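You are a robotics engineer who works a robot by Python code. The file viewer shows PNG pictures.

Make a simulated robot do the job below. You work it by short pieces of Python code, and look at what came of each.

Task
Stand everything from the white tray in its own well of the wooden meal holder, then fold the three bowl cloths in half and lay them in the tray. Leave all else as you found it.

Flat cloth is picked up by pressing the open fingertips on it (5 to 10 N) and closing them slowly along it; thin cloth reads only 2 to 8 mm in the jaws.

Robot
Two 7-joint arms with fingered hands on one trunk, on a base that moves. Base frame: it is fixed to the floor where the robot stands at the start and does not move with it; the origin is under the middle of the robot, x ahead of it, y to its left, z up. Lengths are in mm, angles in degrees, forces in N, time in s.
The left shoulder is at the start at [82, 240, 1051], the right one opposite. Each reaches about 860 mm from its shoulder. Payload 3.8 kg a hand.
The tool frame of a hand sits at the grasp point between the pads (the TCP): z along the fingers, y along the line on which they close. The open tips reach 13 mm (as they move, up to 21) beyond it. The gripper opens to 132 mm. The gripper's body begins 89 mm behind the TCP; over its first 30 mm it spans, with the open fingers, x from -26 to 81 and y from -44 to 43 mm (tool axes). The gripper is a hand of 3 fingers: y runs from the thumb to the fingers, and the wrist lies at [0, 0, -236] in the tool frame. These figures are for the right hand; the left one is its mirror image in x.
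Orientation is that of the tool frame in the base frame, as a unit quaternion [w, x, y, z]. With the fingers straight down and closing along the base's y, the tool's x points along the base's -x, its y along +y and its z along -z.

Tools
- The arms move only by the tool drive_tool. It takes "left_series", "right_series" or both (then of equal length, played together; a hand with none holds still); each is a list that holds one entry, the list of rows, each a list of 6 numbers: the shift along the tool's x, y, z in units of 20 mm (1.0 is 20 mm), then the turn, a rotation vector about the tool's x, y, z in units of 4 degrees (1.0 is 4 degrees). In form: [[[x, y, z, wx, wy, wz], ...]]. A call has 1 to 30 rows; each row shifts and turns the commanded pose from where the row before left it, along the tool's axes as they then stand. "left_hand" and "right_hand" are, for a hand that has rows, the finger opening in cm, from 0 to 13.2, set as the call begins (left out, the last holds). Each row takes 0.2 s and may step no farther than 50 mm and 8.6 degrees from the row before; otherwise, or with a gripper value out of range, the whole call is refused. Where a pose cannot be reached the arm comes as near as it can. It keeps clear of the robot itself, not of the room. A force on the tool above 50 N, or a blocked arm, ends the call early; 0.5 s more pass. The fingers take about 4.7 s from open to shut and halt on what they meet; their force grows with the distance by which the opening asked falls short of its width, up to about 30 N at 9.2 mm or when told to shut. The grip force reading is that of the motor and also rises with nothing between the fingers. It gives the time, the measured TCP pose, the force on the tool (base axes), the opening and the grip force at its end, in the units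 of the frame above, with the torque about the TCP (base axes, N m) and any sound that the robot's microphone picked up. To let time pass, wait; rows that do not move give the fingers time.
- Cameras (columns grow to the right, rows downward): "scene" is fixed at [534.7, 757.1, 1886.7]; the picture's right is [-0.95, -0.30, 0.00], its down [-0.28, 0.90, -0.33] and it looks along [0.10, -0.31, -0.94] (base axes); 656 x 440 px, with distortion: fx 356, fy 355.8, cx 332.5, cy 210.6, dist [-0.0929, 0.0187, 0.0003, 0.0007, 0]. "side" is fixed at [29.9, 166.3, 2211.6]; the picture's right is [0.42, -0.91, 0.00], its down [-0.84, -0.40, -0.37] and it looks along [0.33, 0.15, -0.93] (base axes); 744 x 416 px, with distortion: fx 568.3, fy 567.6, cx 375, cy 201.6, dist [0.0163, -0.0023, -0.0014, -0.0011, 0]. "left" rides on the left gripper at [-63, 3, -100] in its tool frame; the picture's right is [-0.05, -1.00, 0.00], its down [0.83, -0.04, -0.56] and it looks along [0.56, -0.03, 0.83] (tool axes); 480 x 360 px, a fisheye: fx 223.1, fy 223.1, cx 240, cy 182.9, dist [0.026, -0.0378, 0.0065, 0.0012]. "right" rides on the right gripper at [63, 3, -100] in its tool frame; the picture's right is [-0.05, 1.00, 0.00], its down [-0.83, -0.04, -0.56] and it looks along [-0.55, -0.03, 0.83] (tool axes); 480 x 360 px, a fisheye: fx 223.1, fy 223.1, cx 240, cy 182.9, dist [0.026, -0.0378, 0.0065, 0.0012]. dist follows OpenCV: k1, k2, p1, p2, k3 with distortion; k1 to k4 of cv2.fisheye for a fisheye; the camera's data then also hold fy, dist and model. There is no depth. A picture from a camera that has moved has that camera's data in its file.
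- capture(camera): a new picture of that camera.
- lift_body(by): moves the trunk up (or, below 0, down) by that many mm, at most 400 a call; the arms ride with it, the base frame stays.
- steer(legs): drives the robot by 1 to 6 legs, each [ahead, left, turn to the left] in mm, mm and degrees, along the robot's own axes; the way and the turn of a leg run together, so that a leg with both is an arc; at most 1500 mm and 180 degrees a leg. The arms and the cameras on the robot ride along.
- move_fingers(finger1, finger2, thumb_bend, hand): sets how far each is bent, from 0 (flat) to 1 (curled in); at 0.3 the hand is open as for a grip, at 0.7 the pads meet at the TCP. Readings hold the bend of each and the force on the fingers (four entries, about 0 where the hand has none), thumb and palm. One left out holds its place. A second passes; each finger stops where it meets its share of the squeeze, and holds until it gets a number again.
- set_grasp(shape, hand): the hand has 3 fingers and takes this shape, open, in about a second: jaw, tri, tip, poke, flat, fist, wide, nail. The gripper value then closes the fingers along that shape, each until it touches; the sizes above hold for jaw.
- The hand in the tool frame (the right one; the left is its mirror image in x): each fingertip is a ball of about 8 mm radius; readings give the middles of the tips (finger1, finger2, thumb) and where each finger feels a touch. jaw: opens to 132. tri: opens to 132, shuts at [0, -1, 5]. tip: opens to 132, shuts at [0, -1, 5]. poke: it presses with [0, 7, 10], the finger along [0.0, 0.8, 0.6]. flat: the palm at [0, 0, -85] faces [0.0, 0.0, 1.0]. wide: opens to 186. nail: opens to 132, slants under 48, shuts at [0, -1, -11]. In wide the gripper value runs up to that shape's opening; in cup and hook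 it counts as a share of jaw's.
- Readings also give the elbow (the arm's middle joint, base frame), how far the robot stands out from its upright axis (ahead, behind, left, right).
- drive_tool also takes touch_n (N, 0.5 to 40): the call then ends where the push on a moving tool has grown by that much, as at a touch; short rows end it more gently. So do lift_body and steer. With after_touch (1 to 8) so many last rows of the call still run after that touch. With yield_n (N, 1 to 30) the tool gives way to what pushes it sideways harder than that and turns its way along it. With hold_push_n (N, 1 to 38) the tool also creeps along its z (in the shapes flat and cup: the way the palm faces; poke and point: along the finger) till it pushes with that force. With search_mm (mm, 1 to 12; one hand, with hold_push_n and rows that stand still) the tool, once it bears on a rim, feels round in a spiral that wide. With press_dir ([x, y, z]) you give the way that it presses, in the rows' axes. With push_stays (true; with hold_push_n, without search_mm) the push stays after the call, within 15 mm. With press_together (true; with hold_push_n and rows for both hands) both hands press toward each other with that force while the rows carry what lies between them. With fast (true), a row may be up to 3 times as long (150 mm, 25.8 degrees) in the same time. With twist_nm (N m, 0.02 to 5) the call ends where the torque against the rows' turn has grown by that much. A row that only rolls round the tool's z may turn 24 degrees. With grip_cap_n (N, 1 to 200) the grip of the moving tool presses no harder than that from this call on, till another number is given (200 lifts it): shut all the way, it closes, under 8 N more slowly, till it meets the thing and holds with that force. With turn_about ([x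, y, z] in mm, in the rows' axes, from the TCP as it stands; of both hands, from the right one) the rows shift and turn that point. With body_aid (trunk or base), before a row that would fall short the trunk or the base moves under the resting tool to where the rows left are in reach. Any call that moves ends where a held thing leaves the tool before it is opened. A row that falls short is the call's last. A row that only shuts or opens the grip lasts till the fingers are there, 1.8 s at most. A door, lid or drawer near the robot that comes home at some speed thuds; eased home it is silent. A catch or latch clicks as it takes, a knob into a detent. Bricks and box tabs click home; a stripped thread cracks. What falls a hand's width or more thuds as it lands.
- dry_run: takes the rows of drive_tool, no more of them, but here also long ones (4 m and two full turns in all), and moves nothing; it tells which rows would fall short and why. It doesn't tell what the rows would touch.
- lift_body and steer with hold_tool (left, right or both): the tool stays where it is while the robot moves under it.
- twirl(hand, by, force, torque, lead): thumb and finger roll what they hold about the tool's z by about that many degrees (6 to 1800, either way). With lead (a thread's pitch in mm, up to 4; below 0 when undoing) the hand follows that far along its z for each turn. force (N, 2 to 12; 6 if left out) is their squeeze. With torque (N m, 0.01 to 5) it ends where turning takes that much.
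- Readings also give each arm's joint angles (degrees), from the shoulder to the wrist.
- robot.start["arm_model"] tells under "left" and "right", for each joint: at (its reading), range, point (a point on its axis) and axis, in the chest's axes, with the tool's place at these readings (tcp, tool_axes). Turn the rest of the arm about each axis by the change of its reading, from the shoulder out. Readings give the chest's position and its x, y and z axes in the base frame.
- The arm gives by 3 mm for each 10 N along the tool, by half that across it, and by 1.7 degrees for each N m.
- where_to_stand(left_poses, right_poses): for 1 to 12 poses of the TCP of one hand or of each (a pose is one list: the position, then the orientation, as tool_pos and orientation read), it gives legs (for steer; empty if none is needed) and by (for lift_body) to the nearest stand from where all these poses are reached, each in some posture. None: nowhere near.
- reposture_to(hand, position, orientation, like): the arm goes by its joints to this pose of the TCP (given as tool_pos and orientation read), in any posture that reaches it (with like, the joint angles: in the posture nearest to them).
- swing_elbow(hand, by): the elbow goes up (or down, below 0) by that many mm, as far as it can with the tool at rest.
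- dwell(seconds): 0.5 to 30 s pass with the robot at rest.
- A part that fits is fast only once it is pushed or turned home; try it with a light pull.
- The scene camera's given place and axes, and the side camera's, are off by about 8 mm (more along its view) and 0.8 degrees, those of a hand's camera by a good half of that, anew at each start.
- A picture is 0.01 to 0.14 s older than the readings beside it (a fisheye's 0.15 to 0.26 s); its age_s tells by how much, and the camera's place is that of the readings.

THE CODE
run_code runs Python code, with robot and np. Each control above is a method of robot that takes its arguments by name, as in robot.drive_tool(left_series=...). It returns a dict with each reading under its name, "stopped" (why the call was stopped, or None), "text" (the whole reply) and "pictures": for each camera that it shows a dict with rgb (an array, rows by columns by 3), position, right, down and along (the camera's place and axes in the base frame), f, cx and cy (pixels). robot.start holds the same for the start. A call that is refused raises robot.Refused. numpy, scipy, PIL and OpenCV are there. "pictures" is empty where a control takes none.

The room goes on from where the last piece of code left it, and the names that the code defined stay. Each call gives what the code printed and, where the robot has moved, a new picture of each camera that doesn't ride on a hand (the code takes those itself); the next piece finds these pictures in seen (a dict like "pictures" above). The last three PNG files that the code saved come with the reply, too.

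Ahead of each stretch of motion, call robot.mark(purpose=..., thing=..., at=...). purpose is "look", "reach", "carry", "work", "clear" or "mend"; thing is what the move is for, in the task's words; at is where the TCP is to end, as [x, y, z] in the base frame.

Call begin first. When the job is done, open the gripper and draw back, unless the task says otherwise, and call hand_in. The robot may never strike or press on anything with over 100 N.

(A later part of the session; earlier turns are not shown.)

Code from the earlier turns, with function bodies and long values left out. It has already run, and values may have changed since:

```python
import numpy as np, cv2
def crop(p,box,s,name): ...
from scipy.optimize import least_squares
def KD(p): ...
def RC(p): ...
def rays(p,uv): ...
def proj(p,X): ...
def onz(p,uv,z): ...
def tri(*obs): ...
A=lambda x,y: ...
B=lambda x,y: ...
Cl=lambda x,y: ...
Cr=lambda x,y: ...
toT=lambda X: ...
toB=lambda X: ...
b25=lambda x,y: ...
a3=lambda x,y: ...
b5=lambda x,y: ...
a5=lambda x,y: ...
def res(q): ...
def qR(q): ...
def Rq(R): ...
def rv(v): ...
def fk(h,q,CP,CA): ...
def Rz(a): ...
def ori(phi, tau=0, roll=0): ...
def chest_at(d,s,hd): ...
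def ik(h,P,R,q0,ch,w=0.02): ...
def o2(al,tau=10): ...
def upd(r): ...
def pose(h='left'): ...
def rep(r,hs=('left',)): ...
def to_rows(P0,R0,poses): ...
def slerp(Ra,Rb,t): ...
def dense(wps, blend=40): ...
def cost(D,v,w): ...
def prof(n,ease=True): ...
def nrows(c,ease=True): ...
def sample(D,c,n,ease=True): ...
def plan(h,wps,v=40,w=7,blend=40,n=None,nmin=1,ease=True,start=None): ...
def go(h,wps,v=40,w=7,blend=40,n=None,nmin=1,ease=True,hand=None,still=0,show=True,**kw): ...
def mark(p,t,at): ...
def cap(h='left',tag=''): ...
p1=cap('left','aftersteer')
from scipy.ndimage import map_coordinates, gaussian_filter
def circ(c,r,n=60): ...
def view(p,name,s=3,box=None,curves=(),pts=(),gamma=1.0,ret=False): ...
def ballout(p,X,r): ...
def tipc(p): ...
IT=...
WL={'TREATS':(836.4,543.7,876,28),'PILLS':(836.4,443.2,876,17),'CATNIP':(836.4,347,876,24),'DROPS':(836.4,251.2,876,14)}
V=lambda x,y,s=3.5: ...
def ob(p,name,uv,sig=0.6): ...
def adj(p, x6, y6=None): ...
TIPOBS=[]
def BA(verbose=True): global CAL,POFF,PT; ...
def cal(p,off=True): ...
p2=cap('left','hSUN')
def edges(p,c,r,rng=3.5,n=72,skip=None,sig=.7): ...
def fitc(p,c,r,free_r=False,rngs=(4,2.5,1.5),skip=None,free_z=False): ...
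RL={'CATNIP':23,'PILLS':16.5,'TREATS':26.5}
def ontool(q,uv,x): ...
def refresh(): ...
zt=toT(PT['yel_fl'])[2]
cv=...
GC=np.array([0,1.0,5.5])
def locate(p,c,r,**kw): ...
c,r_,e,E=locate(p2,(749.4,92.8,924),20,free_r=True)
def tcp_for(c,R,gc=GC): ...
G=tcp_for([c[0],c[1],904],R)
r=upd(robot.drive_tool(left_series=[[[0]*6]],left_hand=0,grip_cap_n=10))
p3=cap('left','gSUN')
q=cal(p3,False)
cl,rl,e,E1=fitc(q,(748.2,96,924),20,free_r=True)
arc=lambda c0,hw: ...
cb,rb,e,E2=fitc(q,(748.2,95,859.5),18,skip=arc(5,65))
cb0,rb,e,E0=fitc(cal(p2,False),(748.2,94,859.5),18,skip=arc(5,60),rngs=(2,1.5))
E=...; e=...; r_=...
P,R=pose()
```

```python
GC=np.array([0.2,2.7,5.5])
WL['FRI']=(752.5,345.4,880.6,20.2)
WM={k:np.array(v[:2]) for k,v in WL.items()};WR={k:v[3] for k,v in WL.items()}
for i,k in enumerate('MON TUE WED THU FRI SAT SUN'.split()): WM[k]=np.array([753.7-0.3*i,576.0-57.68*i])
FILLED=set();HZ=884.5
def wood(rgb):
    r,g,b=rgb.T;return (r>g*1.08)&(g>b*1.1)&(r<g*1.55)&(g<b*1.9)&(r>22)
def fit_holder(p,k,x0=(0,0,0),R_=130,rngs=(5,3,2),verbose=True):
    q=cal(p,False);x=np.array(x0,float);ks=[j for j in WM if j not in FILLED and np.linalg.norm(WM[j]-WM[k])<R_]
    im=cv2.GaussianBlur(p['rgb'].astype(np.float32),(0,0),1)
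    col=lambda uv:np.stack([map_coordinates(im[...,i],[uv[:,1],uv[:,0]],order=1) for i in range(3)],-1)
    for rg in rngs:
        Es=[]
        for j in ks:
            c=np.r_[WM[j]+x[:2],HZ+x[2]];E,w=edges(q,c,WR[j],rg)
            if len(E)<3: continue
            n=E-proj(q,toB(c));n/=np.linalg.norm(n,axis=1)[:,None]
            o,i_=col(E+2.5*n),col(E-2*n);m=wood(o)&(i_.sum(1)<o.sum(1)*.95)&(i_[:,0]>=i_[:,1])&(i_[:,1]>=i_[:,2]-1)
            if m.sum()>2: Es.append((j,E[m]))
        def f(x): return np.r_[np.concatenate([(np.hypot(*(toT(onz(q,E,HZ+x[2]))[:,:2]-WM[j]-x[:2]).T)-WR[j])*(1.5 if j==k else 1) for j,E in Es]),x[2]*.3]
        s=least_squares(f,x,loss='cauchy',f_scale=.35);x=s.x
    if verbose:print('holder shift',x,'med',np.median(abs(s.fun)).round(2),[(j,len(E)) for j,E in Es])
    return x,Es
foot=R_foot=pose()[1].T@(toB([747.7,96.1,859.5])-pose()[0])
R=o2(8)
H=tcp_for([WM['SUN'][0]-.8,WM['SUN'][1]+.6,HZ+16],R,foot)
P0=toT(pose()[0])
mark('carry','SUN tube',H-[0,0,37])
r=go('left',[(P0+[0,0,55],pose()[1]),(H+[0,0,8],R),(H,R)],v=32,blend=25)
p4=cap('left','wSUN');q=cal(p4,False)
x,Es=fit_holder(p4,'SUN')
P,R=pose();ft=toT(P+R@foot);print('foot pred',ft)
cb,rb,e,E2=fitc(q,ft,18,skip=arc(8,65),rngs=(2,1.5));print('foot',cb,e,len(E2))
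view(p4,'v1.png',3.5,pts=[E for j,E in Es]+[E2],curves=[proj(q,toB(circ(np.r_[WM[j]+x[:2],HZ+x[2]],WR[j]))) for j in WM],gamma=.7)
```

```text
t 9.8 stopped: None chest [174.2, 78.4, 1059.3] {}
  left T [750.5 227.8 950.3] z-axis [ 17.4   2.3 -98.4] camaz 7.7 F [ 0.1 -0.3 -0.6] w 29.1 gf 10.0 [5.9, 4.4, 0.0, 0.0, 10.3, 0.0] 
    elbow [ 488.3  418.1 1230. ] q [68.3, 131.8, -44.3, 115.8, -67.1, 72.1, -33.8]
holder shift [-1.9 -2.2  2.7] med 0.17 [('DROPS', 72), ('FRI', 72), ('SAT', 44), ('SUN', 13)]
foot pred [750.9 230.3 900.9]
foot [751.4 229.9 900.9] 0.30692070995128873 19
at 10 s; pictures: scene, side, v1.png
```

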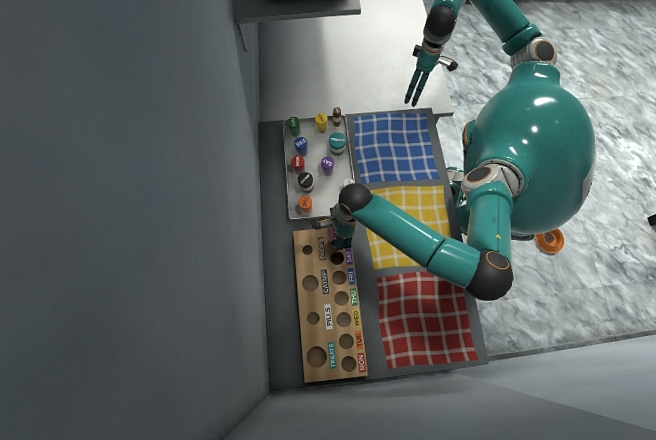

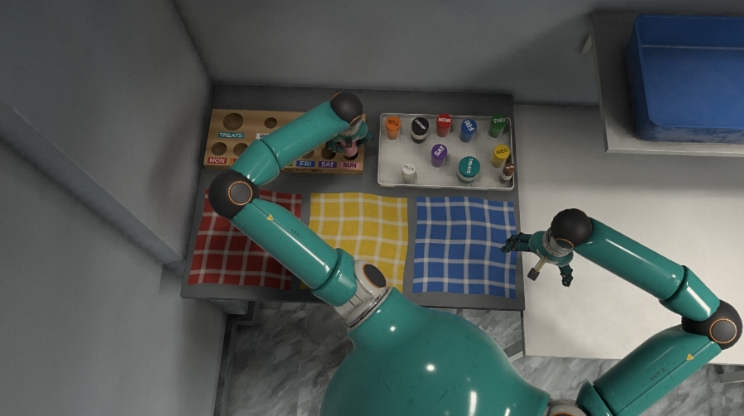

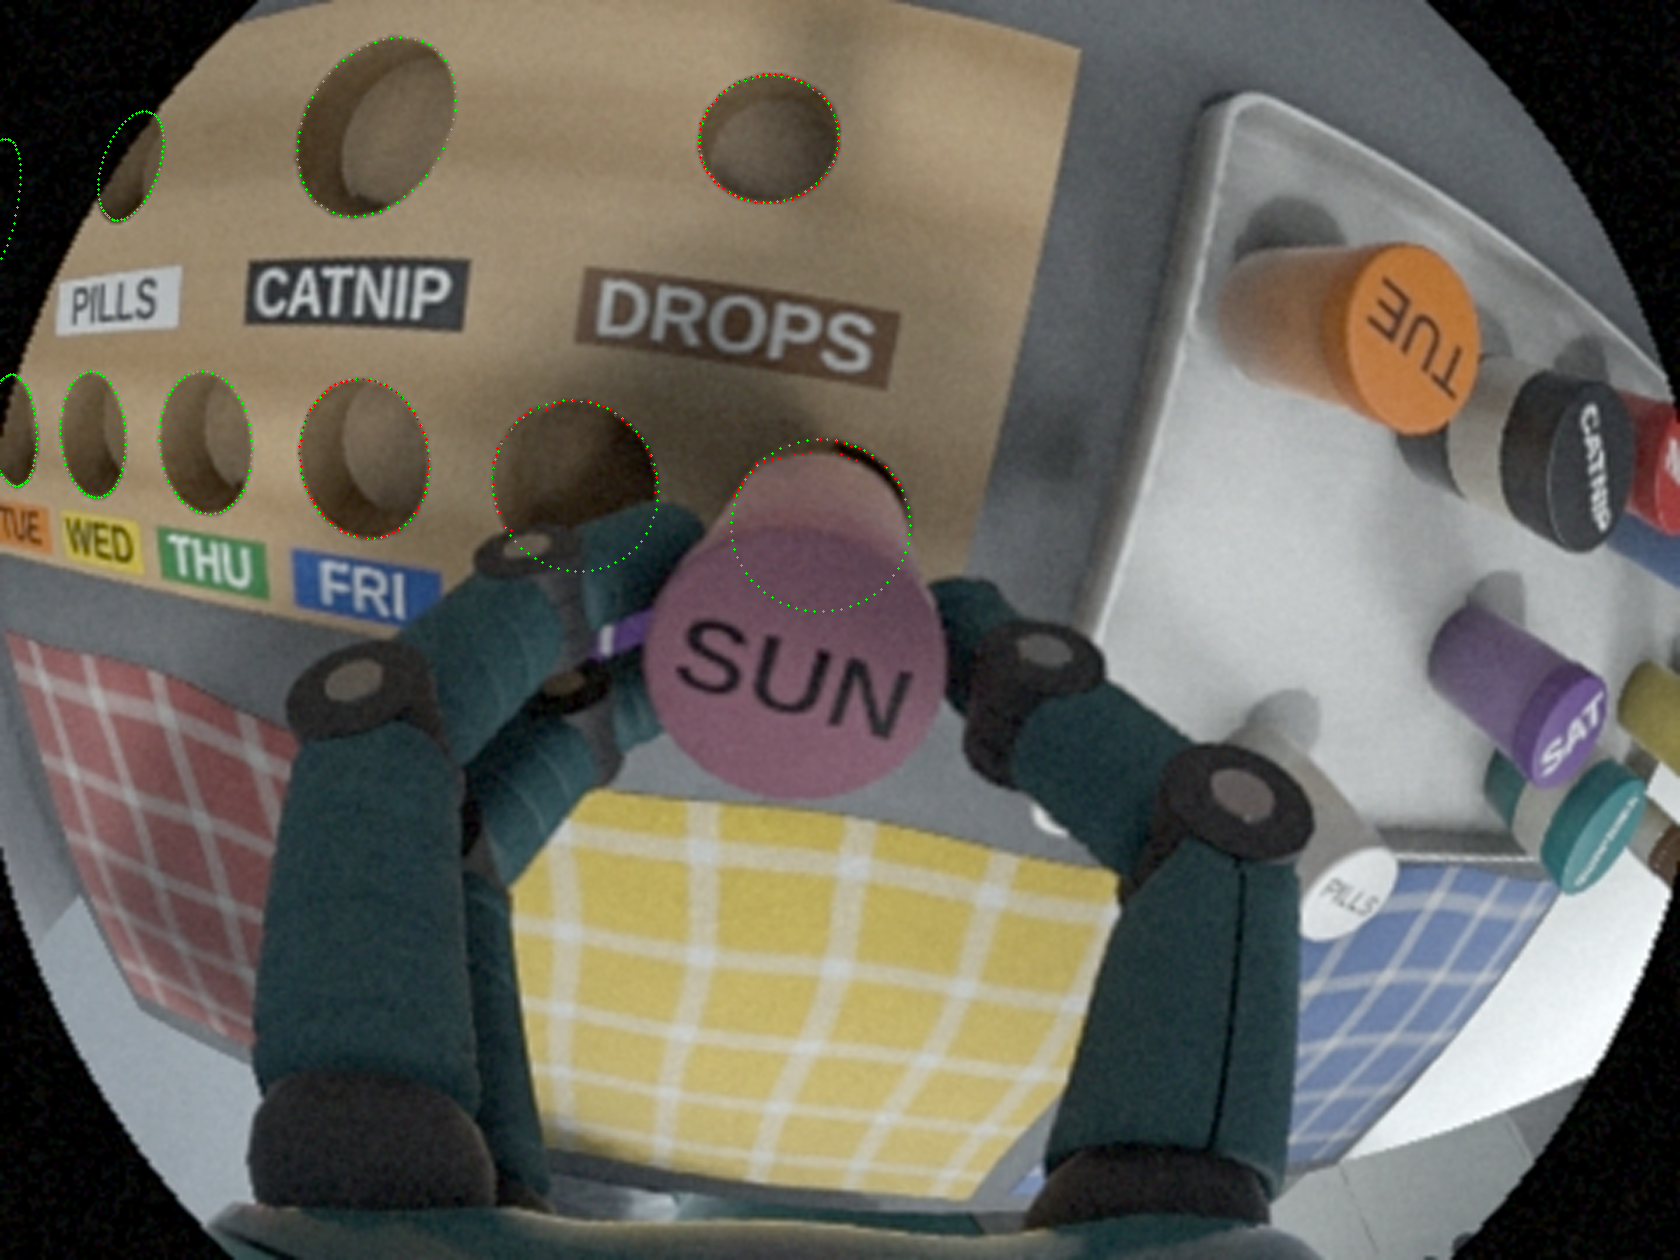

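```python
P,R=pose();Pt=toT(P);dl=np.r_[WM['SUN']+x[:2]-ft[:2],0];print(dl)
mark('carry','SUN tube',Pt+dl-[0,0,35])
r=go('left',[(Pt+dl-[0,0,7],R),(Pt+dl-[0,0,42],R)],v=5,blend=2,ease=False,touch_n=3)
print('foot z',toT(pose()[0]+pose()[1]@foot))
p5=cap('left','inSUN');view(p5,'v1.png',2.5,gamma=.7)
```

```text
[-0.9 -2.7  0. ]
t 12.3 stopped: stopped in row 9 (left hand): the force on the tool changed by as much as was asked; the commanded pose now lies on the row's line, as far along as the tool got chest [174.1, 78.4, 1059.3] {}
  left T [750.1 225.  912.7] z-axis [ 17.4   2.3 -98.4] camaz 7.8 F [-0.  -0.5  0.4] w 29.4 gf 10.0 [6.3, 4.7, 0.0, 0.0, 11.1, 0.0] 
    elbow [ 498.2  415.9 1224. ] q [65.8, 130.1, -47.1, 118.5, -70.9, 66.5, -30.9]
foot z [750.6 227.5 863.3]
at 12 s; pictures: scene, side, v1.png
```

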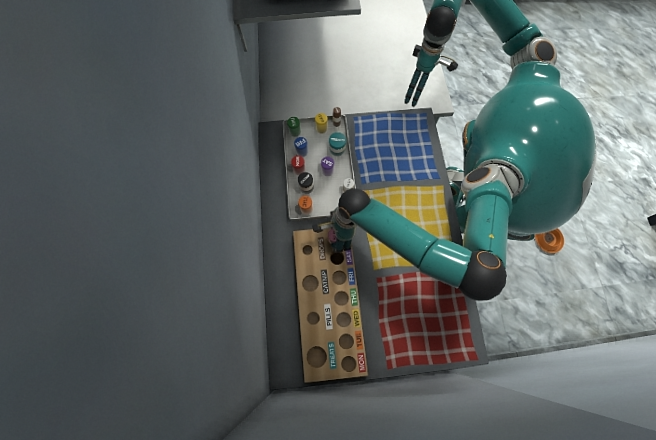

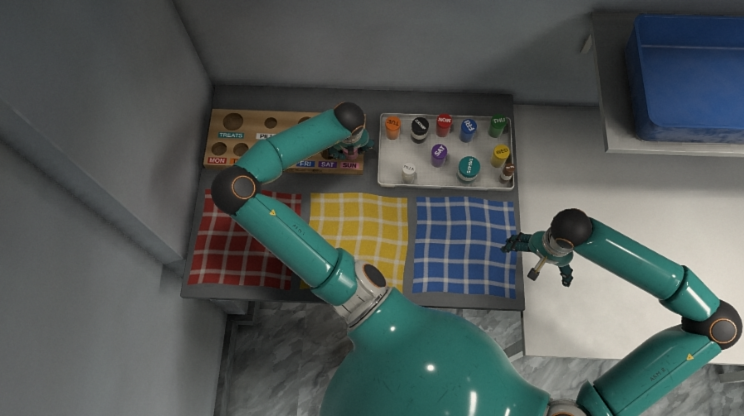

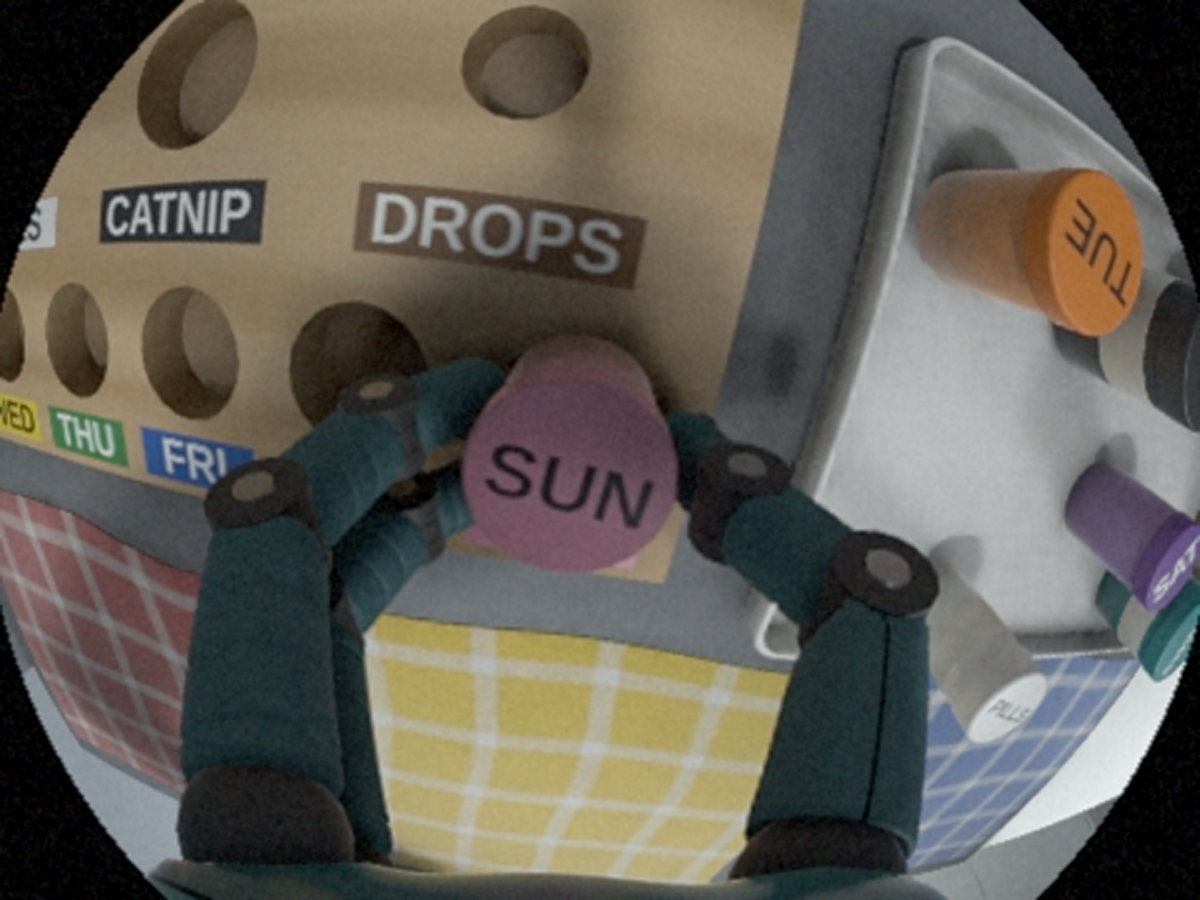

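```python
FILLED.add('SUN')
for k in WM: WM[k]=WM[k]+[-1.9,-2.2]
HZ=886.5;FZ=859.5
TOP={k:924. for k in IT};TOP.update(CATNIP=926.,PILLS=930.,TREATS=923.)
RB={k:18. for k in IT};RB.update(CATNIP=21.,PILLS=14.5,TREATS=24.5)
POS={k:np.array(v[:2])+[-1.2,.6] for k,v in IT.items()}
NM=lambda k:{'CATNIP':'CATNIP jar','TREATS':'TREATS jar','PILLS':'PILLS bottle','DROPS':'DROPS bottle'}.get(k,k+' tube')
CUR={}
def release(k,w):
    P,R=pose();mark('clear',NM(k),toT(P)+[0,0,55])
    r=upd(robot.drive_tool(left_series=[[[0]*6]],left_hand=w));print('released',r['left_grip_width'],r['left_finger forces'],toT(r['left_force']))
    FILLED.add(k)
def to_item(k,al,tau=10,w=5.6,depth=20,zt=972,via=()):
    R=o2(al,tau);G=tcp_for(np.r_[POS[k],TOP[k]-depth],R);H=np.r_[G[:2],TOP[k]+40]
    P0,R0=pose();P0=toT(P0)
    mark('reach',NM(k),G)
    r=go('left',[(np.r_[P0[:2],zt],R0)]+list(via)+[(np.r_[H[:2],zt],R),(H,R)],blend=[0,18]+[40]*len(via)+[25,0],hand=w)
    CUR.update(k=k,R=R,depth=depth)
    return look_item(k)
def look_item(k):
    p=cap('left','h'+k);q=cal(p,False)
    c,r_,e,E=fitc(q,np.r_[POS[k],TOP[k]],RL.get(k,20),free_r=True,rngs=(6,3,1.5));print(k,'lid',c,'r',round(r_,2),'e',round(e,2),len(E),'vs',POS[k])
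    CUR.update(c=c,ok=e<.4 and len(E)>35 and abs(r_-RL.get(k,20))<1.2 and np.linalg.norm(c[:2]-POS[k])<6,p=p)
    view(p,'v1.png',2,pts=[E],gamma=.7);return CUR['ok']
def grasp(cap_n=10):
    k=CUR['k'];R=CUR['R'];c=CUR['c'];G=tcp_for([c[0],c[1],TOP[k]-CUR['depth']],R,CUR.get('gc',GC))
    P0=toT(pose()[0])
    mark('reach',NM(k),G)
    go('left',[(np.r_[G[:2],TOP[k]+22],R),(G,R)],v=22,blend=8,show=False)
    r=upd(robot.drive_tool(left_series=[[[0]*6]],left_hand=0,grip_cap_n=cap_n));rep(r)
    p=cap('left','g'+k);q=cal(p,False);P,R=pose()
    cl,rl,e,E1=fitc(q,c,RL.get(k,20),free_r=True,rngs=(6,3,1.5))
    az=np.degrees(np.arctan2(*(toT(q['position'])-c)[1::-1]))
    cb,rb,e2,E2=fitc(q,[cl[0],cl[1],FZ],RB[k],skip=arc(az,62),rngs=(3,2,1.5))
    print('lid',cl,round(rl,2),round(e,2),len(E1),'foot',cb,round(e2,2),len(E2),'lid in tool',R.T@(toB(cl)-P))
    good=e2<.4 and len(E2)>12 and np.linalg.norm(cb[:2]-cl[:2])<2.5
    ft=np.r_[(cb[:2]+cl[:2])/2 if good else cl[:2],FZ]
    CUR.update(foot=R.T@(toB(ft)-P),lid=R.T@(toB(cl)-P),Rg=R,pg=p)
    view(p,'v2.png',3,box=(120,70,360,280),pts=[E1,E2] if len(E2) else [E1],gamma=.6)
    f=r['left_finger forces'];return r['left_grip_width']>12 and min(f[0],f[1])>1.5 and e<.5 and np.linalg.norm(cl[:2]-c[:2])<3
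def camaz(R): return np.degrees(np.arctan2(*(-toT(R[:,0]))[1::-1]))
def carry(al,zf=945,via=(),hover=16):
    k=CUR['k'];P0,R0=pose();R=Rz(al-camaz(R0))@R0;foot=CUR['foot']
    H=tcp_for(np.r_[WM[k],HZ+hover],R,foot);P0=toT(P0);zt=P0[2]+zf-FZ
    mark('carry',NM(k),H-[0,0,hover+23])
    r=go('left',[(np.r_[P0[:2],zt],R0)]+list(via)+[(np.r_[H[:2],zt],R),(H,R)],v=38,blend=[0,22]+[40]*len(via)+[22,0])
    return look_well()
def look_well():
    k=CUR['k'];p=cap('left','w'+k);q=cal(p,False);P,R=pose()
    x,Es=fit_holder(p,k,R_=135,rngs=(6,4,2.5,2))
    ft=toT(P+R@CUR['foot']);ld=toT(P+R@CUR['lid'])
    cl,rl,e,E1=fitc(q,ld,RL.get(k,20),rngs=(3,1.5));print('lid moved in hand',cl-ld,round(e,2))
    dl=np.r_[WM[k]+x[:2]-ft[:2],0];print('correction',dl)
    CUR.update(dl=dl,hz=HZ+x[2],pw=p)
    view(p,'v3.png',2.5,pts=[E for j,E in Es],curves=[proj(q,toB(circ(np.r_[WM[k]+x[:2],HZ+x[2]],WR[k]))),proj(q,toB(circ(ft,RB[k])))],gamma=.7)
    return np.linalg.norm(dl)<7 and np.linalg.norm(cl-ld)<1.5 and sum(len(E) for j,E in Es)>50
def insert():
    k=CUR['k'];P,R=pose();Pt=toT(P);dl=CUR['dl'];fz=toT(P+R@CUR['foot'])[2];dn=fz-CUR['hz']+29
    mark('carry',NM(k),Pt+dl-[0,0,dn-5])
    r=go('left',[(Pt+dl-[0,0,7],R),(Pt+dl-[0,0,dn],R)],v=5,blend=2,ease=False,touch_n=3)
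    P,R=pose();dp=CUR['hz']-toT(P+R@CUR['foot'])[2];print('depth in well',round(dp,1));return dp>19
release('SUN',5.6)
print(to_item('SAT',20))
```

```text
released 54.7 [0.1, 0.0, 0.0, 0.1, 0.0, 0.0] [ 0.  -0.2  0. ]
t 15.8 stopped: None chest [173.9, 78.5, 1060.7] {}
  left T [748.8  -2.1 964.7] z-axis [ 16.1   6.3 -98.5] camaz 20.0 F [0.1 0.1 0.1] w 54.7 gf 0.0 [0.0, 0.1, 0.0, 0.0, 0.0, 0.0] 
    elbow [ 664.1  267.  1117.1] q [106.6, 79.9, -54.5, 105.5, -87.5, 107.3, 13.8]
SAT lid [749.   -1.1 924. ] r 19.7 e 0.08 64 vs [748.7  -0.6]
True
at 16 s; pictures: scene, side, v1.png
```

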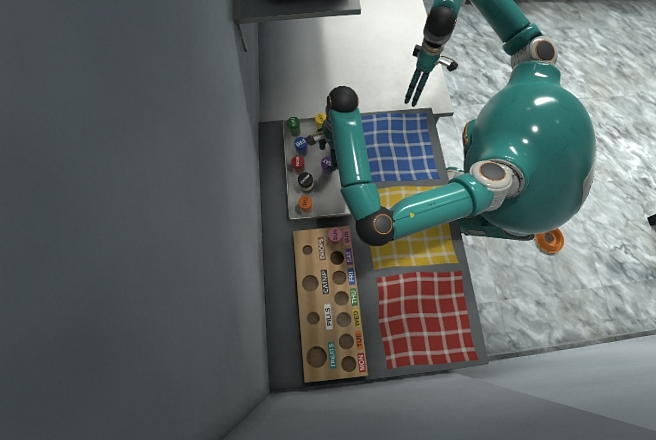

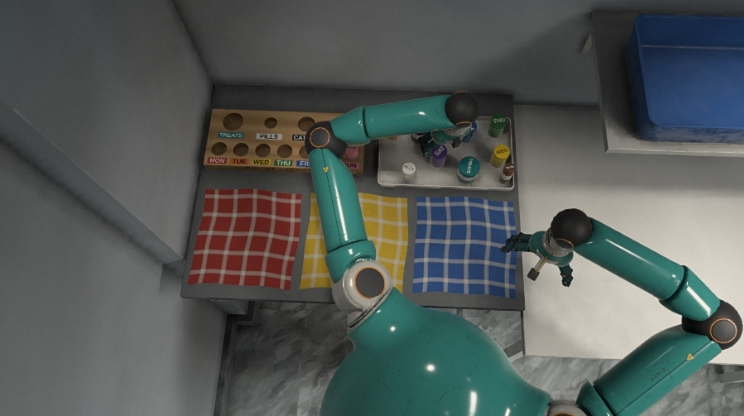

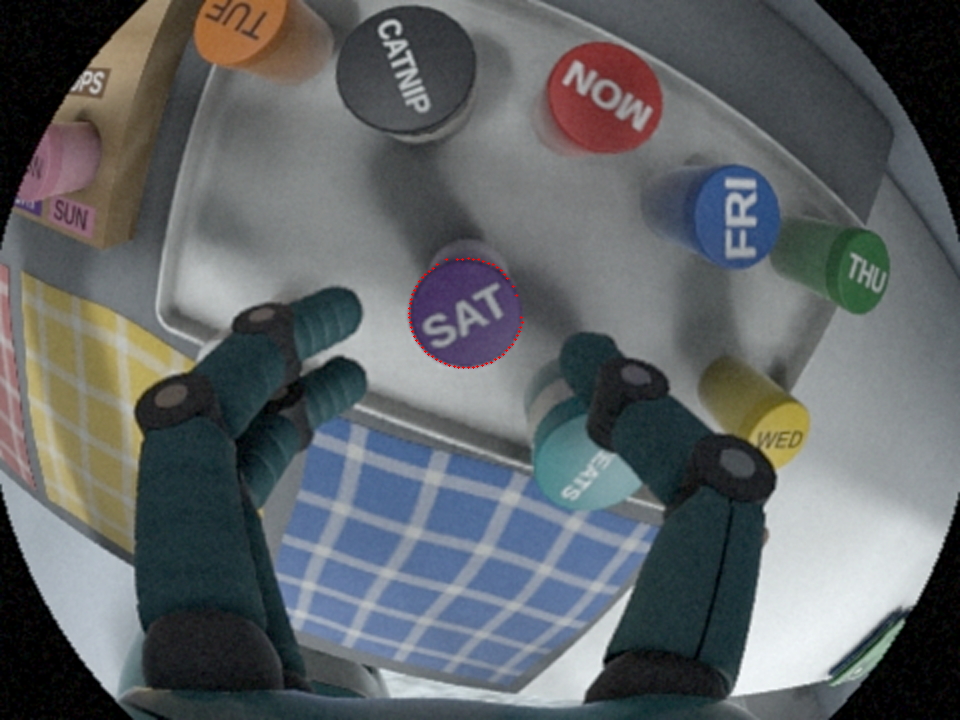

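```python
ok=grasp();print(ok)
if ok: ok=carry(45);print(ok)
```

```text
t 18.6 stopped: None chest [174.0, 78.5, 1060.7] {}
  left T [748.8  -4.4 909.3] z-axis [ 16.3   5.1 -98.5] camaz 20.1 F [-0.3 -0.1  0. ] w 30.1 gf 7.0 [5.2, 2.4, 0.0, 0.1, 8.0, 0.0] 
    elbow [ 664.3  275.4 1095.8] q [100.0, 80.2, -55.8, 108.9, -91.5, 100.5, 15.3]
lid [749.1  -1.6 924. ] 19.88 0.05 61 foot [749.1  -0.6 859.5] 0.15 24 lid in tool [ -3.8   2.5 -14.3]
True
t 21.6 stopped: None chest [174.2, 78.5, 1059.3] {}
  left T [752.  282.6 952.8] z-axis [ 12.3  12.1 -98.5] camaz 44.7 F [ 0.2 -0.6 -0.7] w 29.8 gf 7.8 [4.8, 2.5, 0.1, 0.0, 7.6, 0.1] 
    elbow [ 491.8  444.8 1181.9] q [98.0, 127.7, -67.4, 112.8, -77.2, 88.3, -0.2]
holder shift [-1.2 -2.5 -6.1] med 0.21 [('CATNIP', 55), ('DROPS', 72), ('THU', 72), ('FRI', 72), ('SAT', 12)]
lid moved in hand [-0.6  0.1  0. ] 0.09
correction [-1.6 -3.2  0. ]
True
at 22 s; pictures: scene, side, v2.png, v3.png
```

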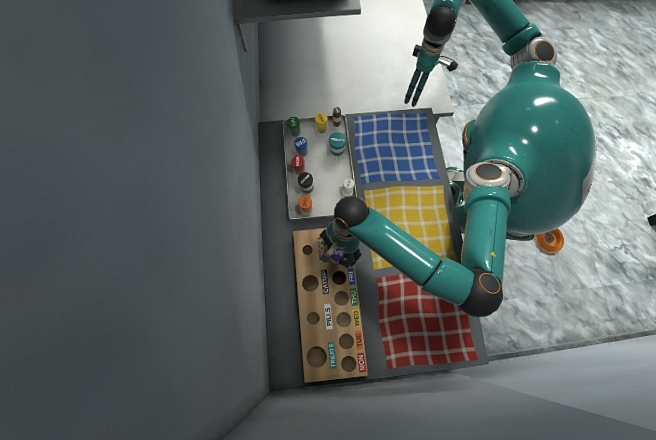

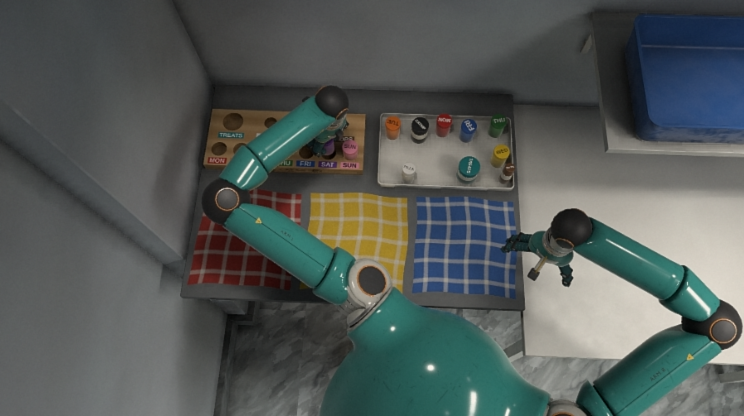

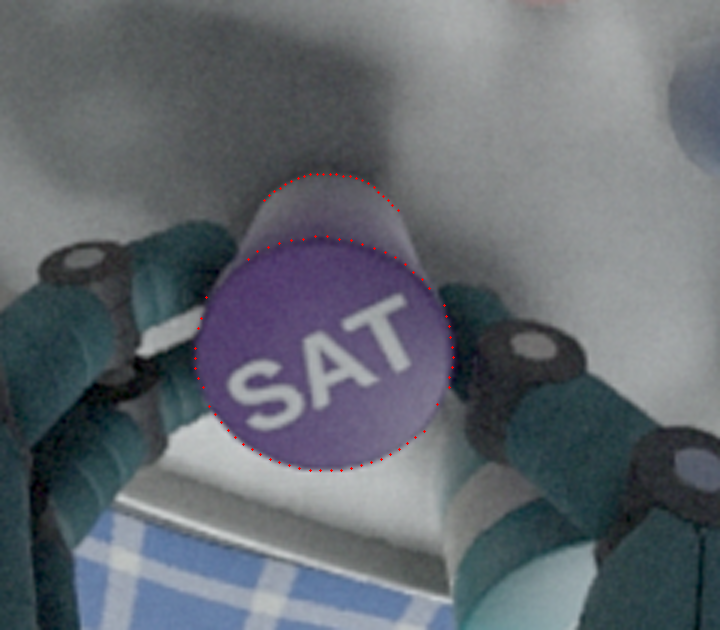

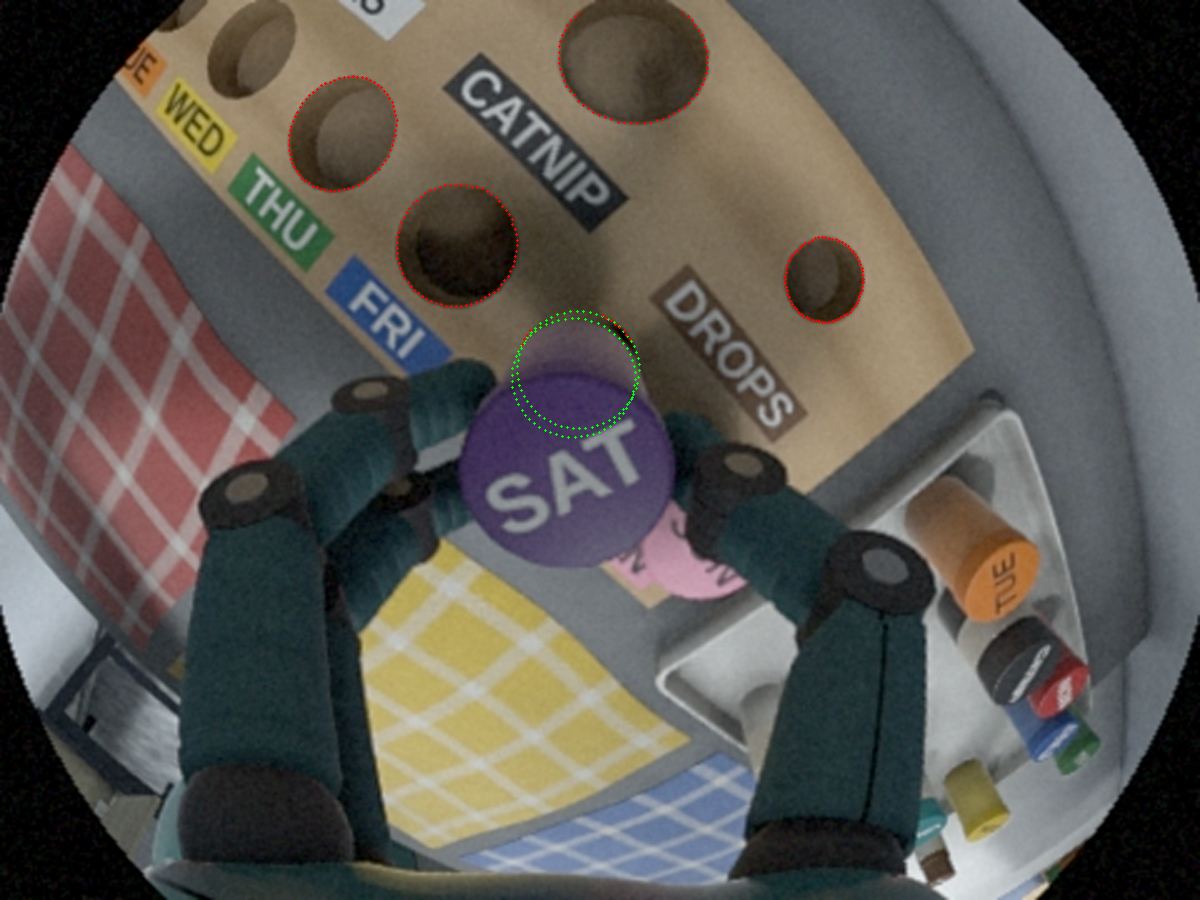

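```python
pa=CUR['pw'];print(pa['position'],pa['age_s'])
print(look_well());pb=CUR['pw'];print(pb['position'],pb['age_s'],np.abs(pa['rgb'].astype(float)-pb['rgb']).mean())
```

```text
[ 595.2  597.2 1062.7] 0.207
holder shift [-1.2 -2.6 -6. ] med 0.21 [('CATNIP', 55), ('DROPS', 72), ('THU', 72), ('FRI', 72), ('SAT', 10)]
lid moved in hand [-0.6  0.1  0. ] 0.08
correction [-1.7 -3.3  0. ]
True
[ 595.2  597.2 1062.7] 0.207 3.343863811728395
at 22 s; pictures: v3.png
```

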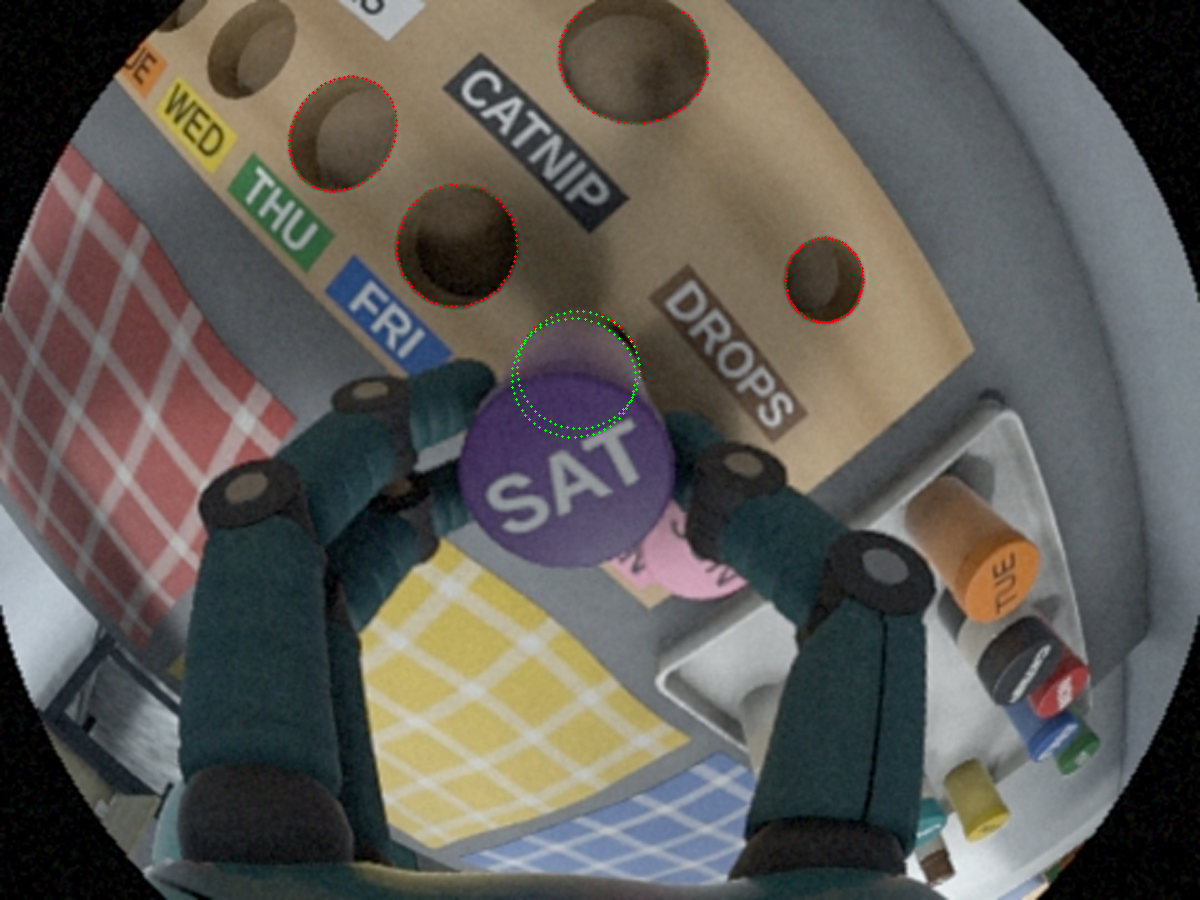

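```python
r=upd(robot.dwell(seconds=0.5));rep(r)
print(look_well());pb=CUR['pw'];print(pb['position'],pb['age_s'],np.abs(pa['rgb'].astype(float)-pb['rgb']).mean())
```

```text
t 22.1 stopped: None chest [174.3, 78.5, 1059.3] {}
  left T [751.9 282.4 953.1] z-axis [ 12.3  12.1 -98.5] camaz 44.7 F [ 0.1 -0.5 -0.6] w 29.8 gf 7.3 [4.9, 2.4, 0.0, 0.0, 7.6, 0.0] 
    elbow [ 491.8  444.8 1181.9] q [98.0, 127.7, -67.4, 112.8, -77.2, 88.4, -0.2]
holder shift [-1.1 -3.  -0.1] med 0.17 [('CATNIP', 53), ('DROPS', 72), ('THU', 72), ('FRI', 72), ('SAT', 6)]
lid moved in hand [-0.5 -0.   0. ] 0.09
correction [-1.4 -3.5  0. ]
True
[ 595.3  596.9 1062.9] 0.184 9.517870370370371
at 22 s; pictures: scene, side, v3.png
```

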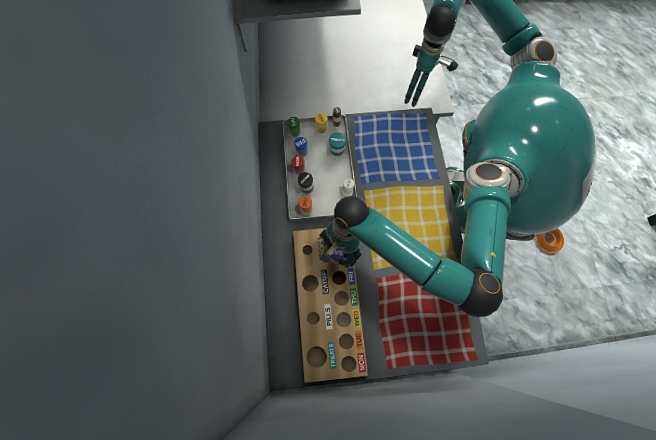

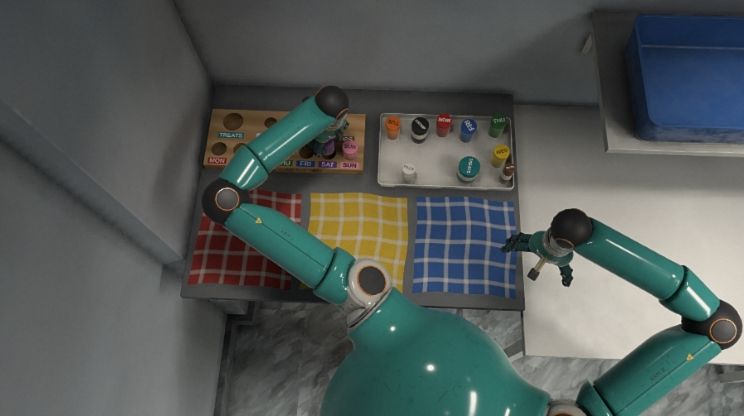

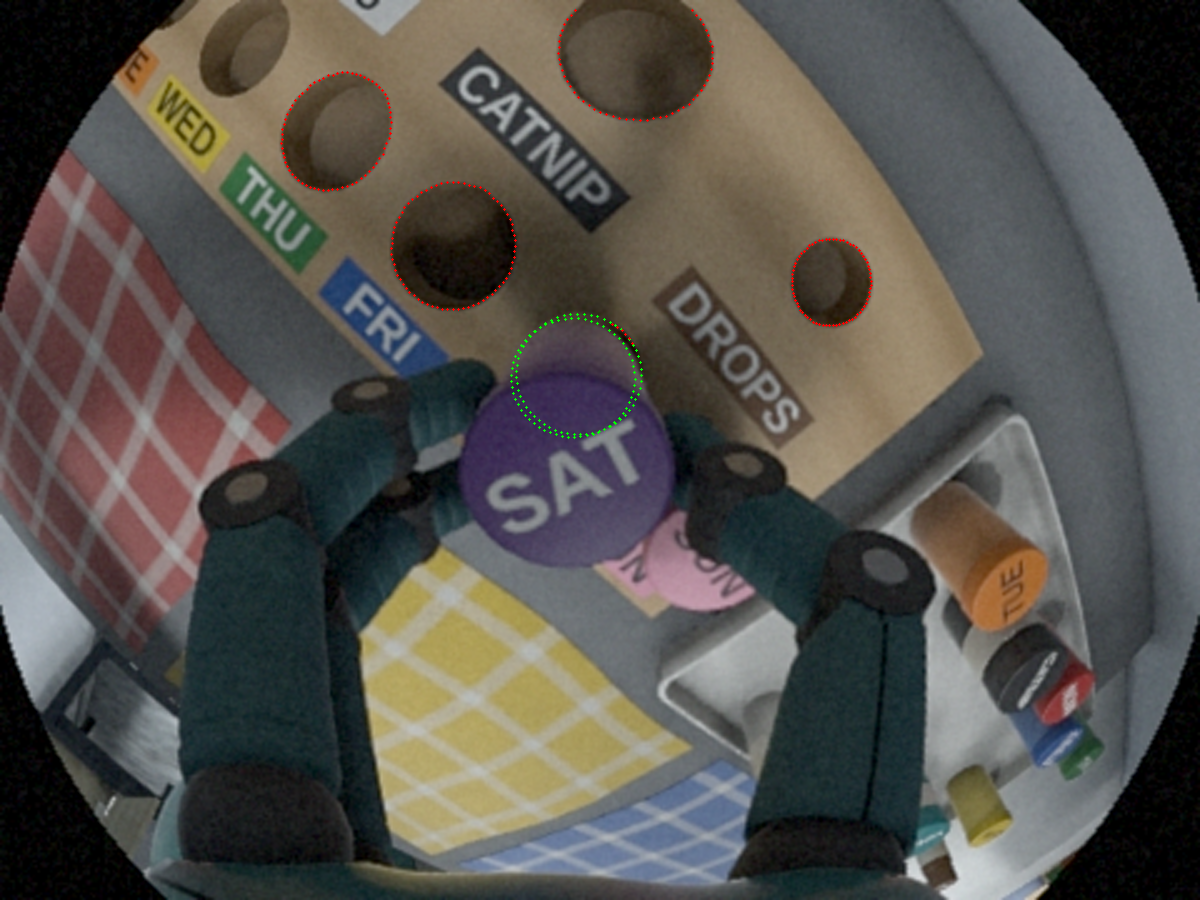

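```python
_go=go
def to_item(k,al,tau=10,w=5.6,depth=20,zt=972,via=()):
    R=o2(al,tau);G=tcp_for(np.r_[POS[k],TOP[k]-depth],R);H=np.r_[G[:2],TOP[k]+40]
    P0,R0=pose();P0=toT(P0)
    mark('reach',NM(k),G)
    r=go('left',[(np.r_[P0[:2],zt],R0)]+list(via)+[(np.r_[H[:2],zt],R),(H,R)],blend=[0,18]+[40]*len(via)+[25,0],hand=w,still=2)
    CUR.update(k=k,R=R,depth=depth)
    return look_item(k)
def carry(al,zf=945,via=(),hover=16):
    k=CUR['k'];P0,R0=pose();R=Rz(al-camaz(R0))@R0;foot=CUR['foot']
    H=tcp_for(np.r_[WM[k],HZ+hover],R,foot);P0=toT(P0);zt=P0[2]+zf-FZ
    mark('carry',NM(k),H-[0,0,hover+23])
    r=go('left',[(np.r_[P0[:2],zt],R0)]+list(via)+[(np.r_[H[:2],zt],R),(H,R)],v=38,blend=[0,22]+[40]*len(via)+[22,0],still=2)
    return look_well()
ok=insert()
for k in WM: WM[k]=WM[k]+[-1.1,-3.0]
if ok:
    release('SAT',5.6);print(to_item('FRI',38))
```

```text
t 24.8 stopped: stopped in row 10 (left hand): the force on the tool changed by as much as was asked; the commanded pose now lies on the row's line, as far along as the tool got chest [174.1, 78.3, 1059.3] {}
  left T [750.2 278.8 912.3] z-axis [ 12.5  11.9 -98.5] camaz 44.8 F [-0.3 -0.7  0.5] w 28.8 gf 8.6 [5.5, 3.4, 0.1, 0.0, 9.1, 0.0] 
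    elbow [ 494.6  443.7 1182.9] q [94.6, 127.4, -71.4, 115.9, -79.5, 80.8, 2.2]
depth in well 23.9
released 56.0 [0.0, 0.0, 0.0, 0.0, 0.1, 0.0] [-0.5 -0.7 -0.7]
t 29.0 stopped: None chest [174.3, 78.5, 1059.0] {}
  left T [826.9 -78.3 965.4] z-axis [ 13.7  10.5 -98.5] camaz 38.4 F [-0.1  0.1 -0.2] w 56.0 gf 0.1 [0.0, 0.0, 0.1, 0.1, 0.1, 0.1] 
    elbow [ 674.4  163.7 1138. ] q [121.0, 63.3, -72.8, 73.1, -90.2, 103.8, 17.7]
FRI lid [823.9 -77.6 924. ] r 19.88 e 0.1 72 vs [824.7 -77.9]
True
at 29 s; pictures: scene, side, v1.png
```

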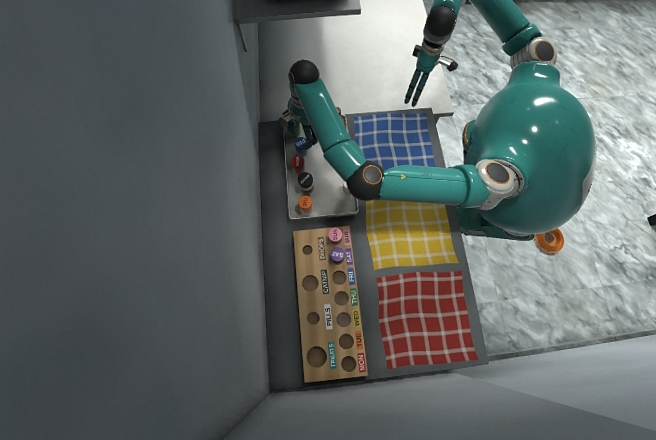

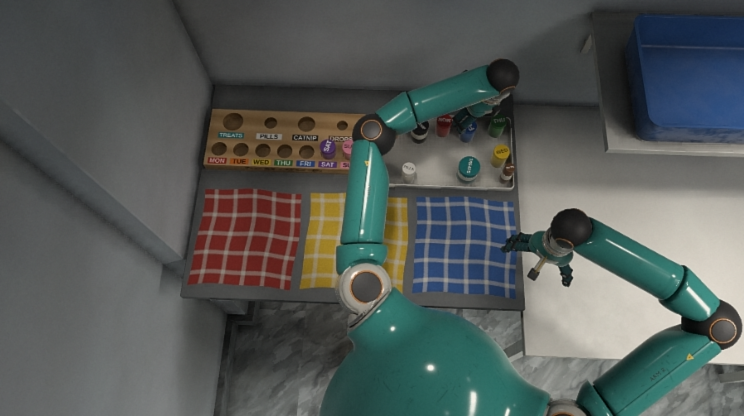

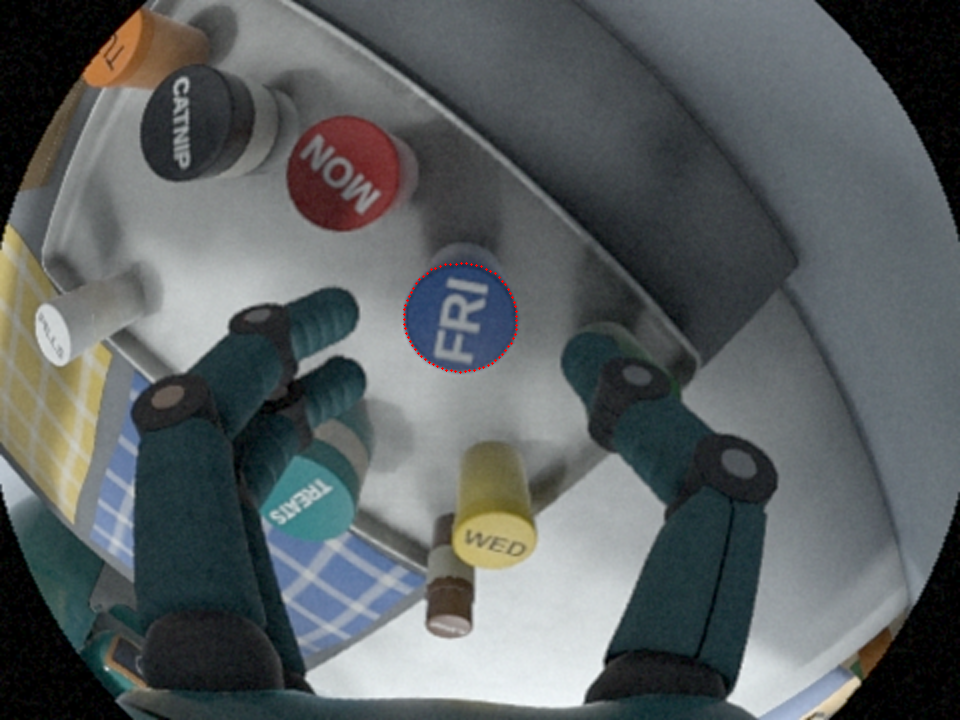

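```python
def cycle(al,nxt=None,wrel=5.6,**kw):
    if not grasp(): print('CHECK grasp');return False
    if not carry(al,**kw): print('CHECK well');return False
    if not insert(): print('CHECK insert');return False
    release(CUR['k'],wrel)
    return to_item(*nxt[0],**nxt[1]) if nxt else True
print(cycle(45,(('THU',-5),{})))
```

```text
t 31.8 stopped: None chest [174.4, 78.4, 1059.0] {}
  left T [824.5 -80.5 909.7] z-axis [ 13.7  10.2 -98.5] camaz 38.0 F [ 0.3  0.1 -0.2] w 29.8 gf 10.1 [5.1, 2.9, 0.0, 0.0, 8.3, 0.0] 
    elbow [ 678.3  170.3 1113.2] q [115.4, 63.7, -73.5, 77.3, -92.0, 98.2, 20.1]
lid [823.3 -77.3 924. ] 20.05 0.1 64 foot [824.3 -77.7 859.5] 0.33 24 lid in tool [ -3.4   3.3 -13.9]
t 35.6 stopped: None chest [174.3, 78.5, 1059.2] {}
  left T [750.4 337.6 953.8] z-axis [ 12.3  12.7 -98.4] camaz 45.0 F [-0.2 -0.2 -0.4] w 29.4 gf 10.4 [5.5, 4.0, 0.0, 0.0, 9.7, 0.0] 
    elbow [ 468.8  464.4 1158. ] q [113.9, 132.3, -81.8, 109.9, -81.8, 92.4, -8.2]
holder shift [-0.4 -0.9 -1. ] med 0.27 [('PILLS', 9), ('CATNIP', 72), ('DROPS', 72), ('WED', 72), ('THU', 72), ('FRI', 11)]
lid moved in hand [-1.   0.3  0. ] 0.1
correction [-0.1 -1.7  0. ]
t 38.3 stopped: stopped in row 10 (left hand): the force on the tool changed by as much as was asked; the commanded pose now lies on the row's line, as far along as the tool got chest [174.0, 78.3, 1059.4] {}
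  left T [750.3 335.8 911. ] z-axis [ 12.2  12.1 -98.5] camaz 45.1 F [ 0.  -0.2  0.8] w 29.4 gf 9.8 [5.8, 4.7, 0.1, 0.0, 10.5, 0.0] 
    elbow [ 468.1  465.8 1155.8] q [113.2, 132.5, -88.7, 112.4, -83.9, 84.7, -6.7]
depth in well 24.7
released 55.4 [0.0, 0.0, 0.0, 0.0, 0.0, 0.1] [ 0.  -0.2 -0.2]
t 43.2 stopped: None chest [174.1, 78.5, 1059.7] {}
  left T [ 837.9 -157.7  962.2] z-axis [ 17.3  -1.3 -98.5] camaz -5.3 F [-0.3  0.3 -0.4] w 55.7 gf 0.2 [0.0, 0.0, 0.0, 0.0, 0.0, 0.0] 
    elbow [ 667.4  109.  1138.8] q [123.3, 53.6, -75.0, 61.6, -90.8, 95.8, -27.1]
THU lid [ 842.5 -152.5  924. ] r 19.79 e 0.08 72 vs [ 840.2 -156.1]
True
at 43 s; pictures: scene, side, v2.png, v3.png, v1.png
```

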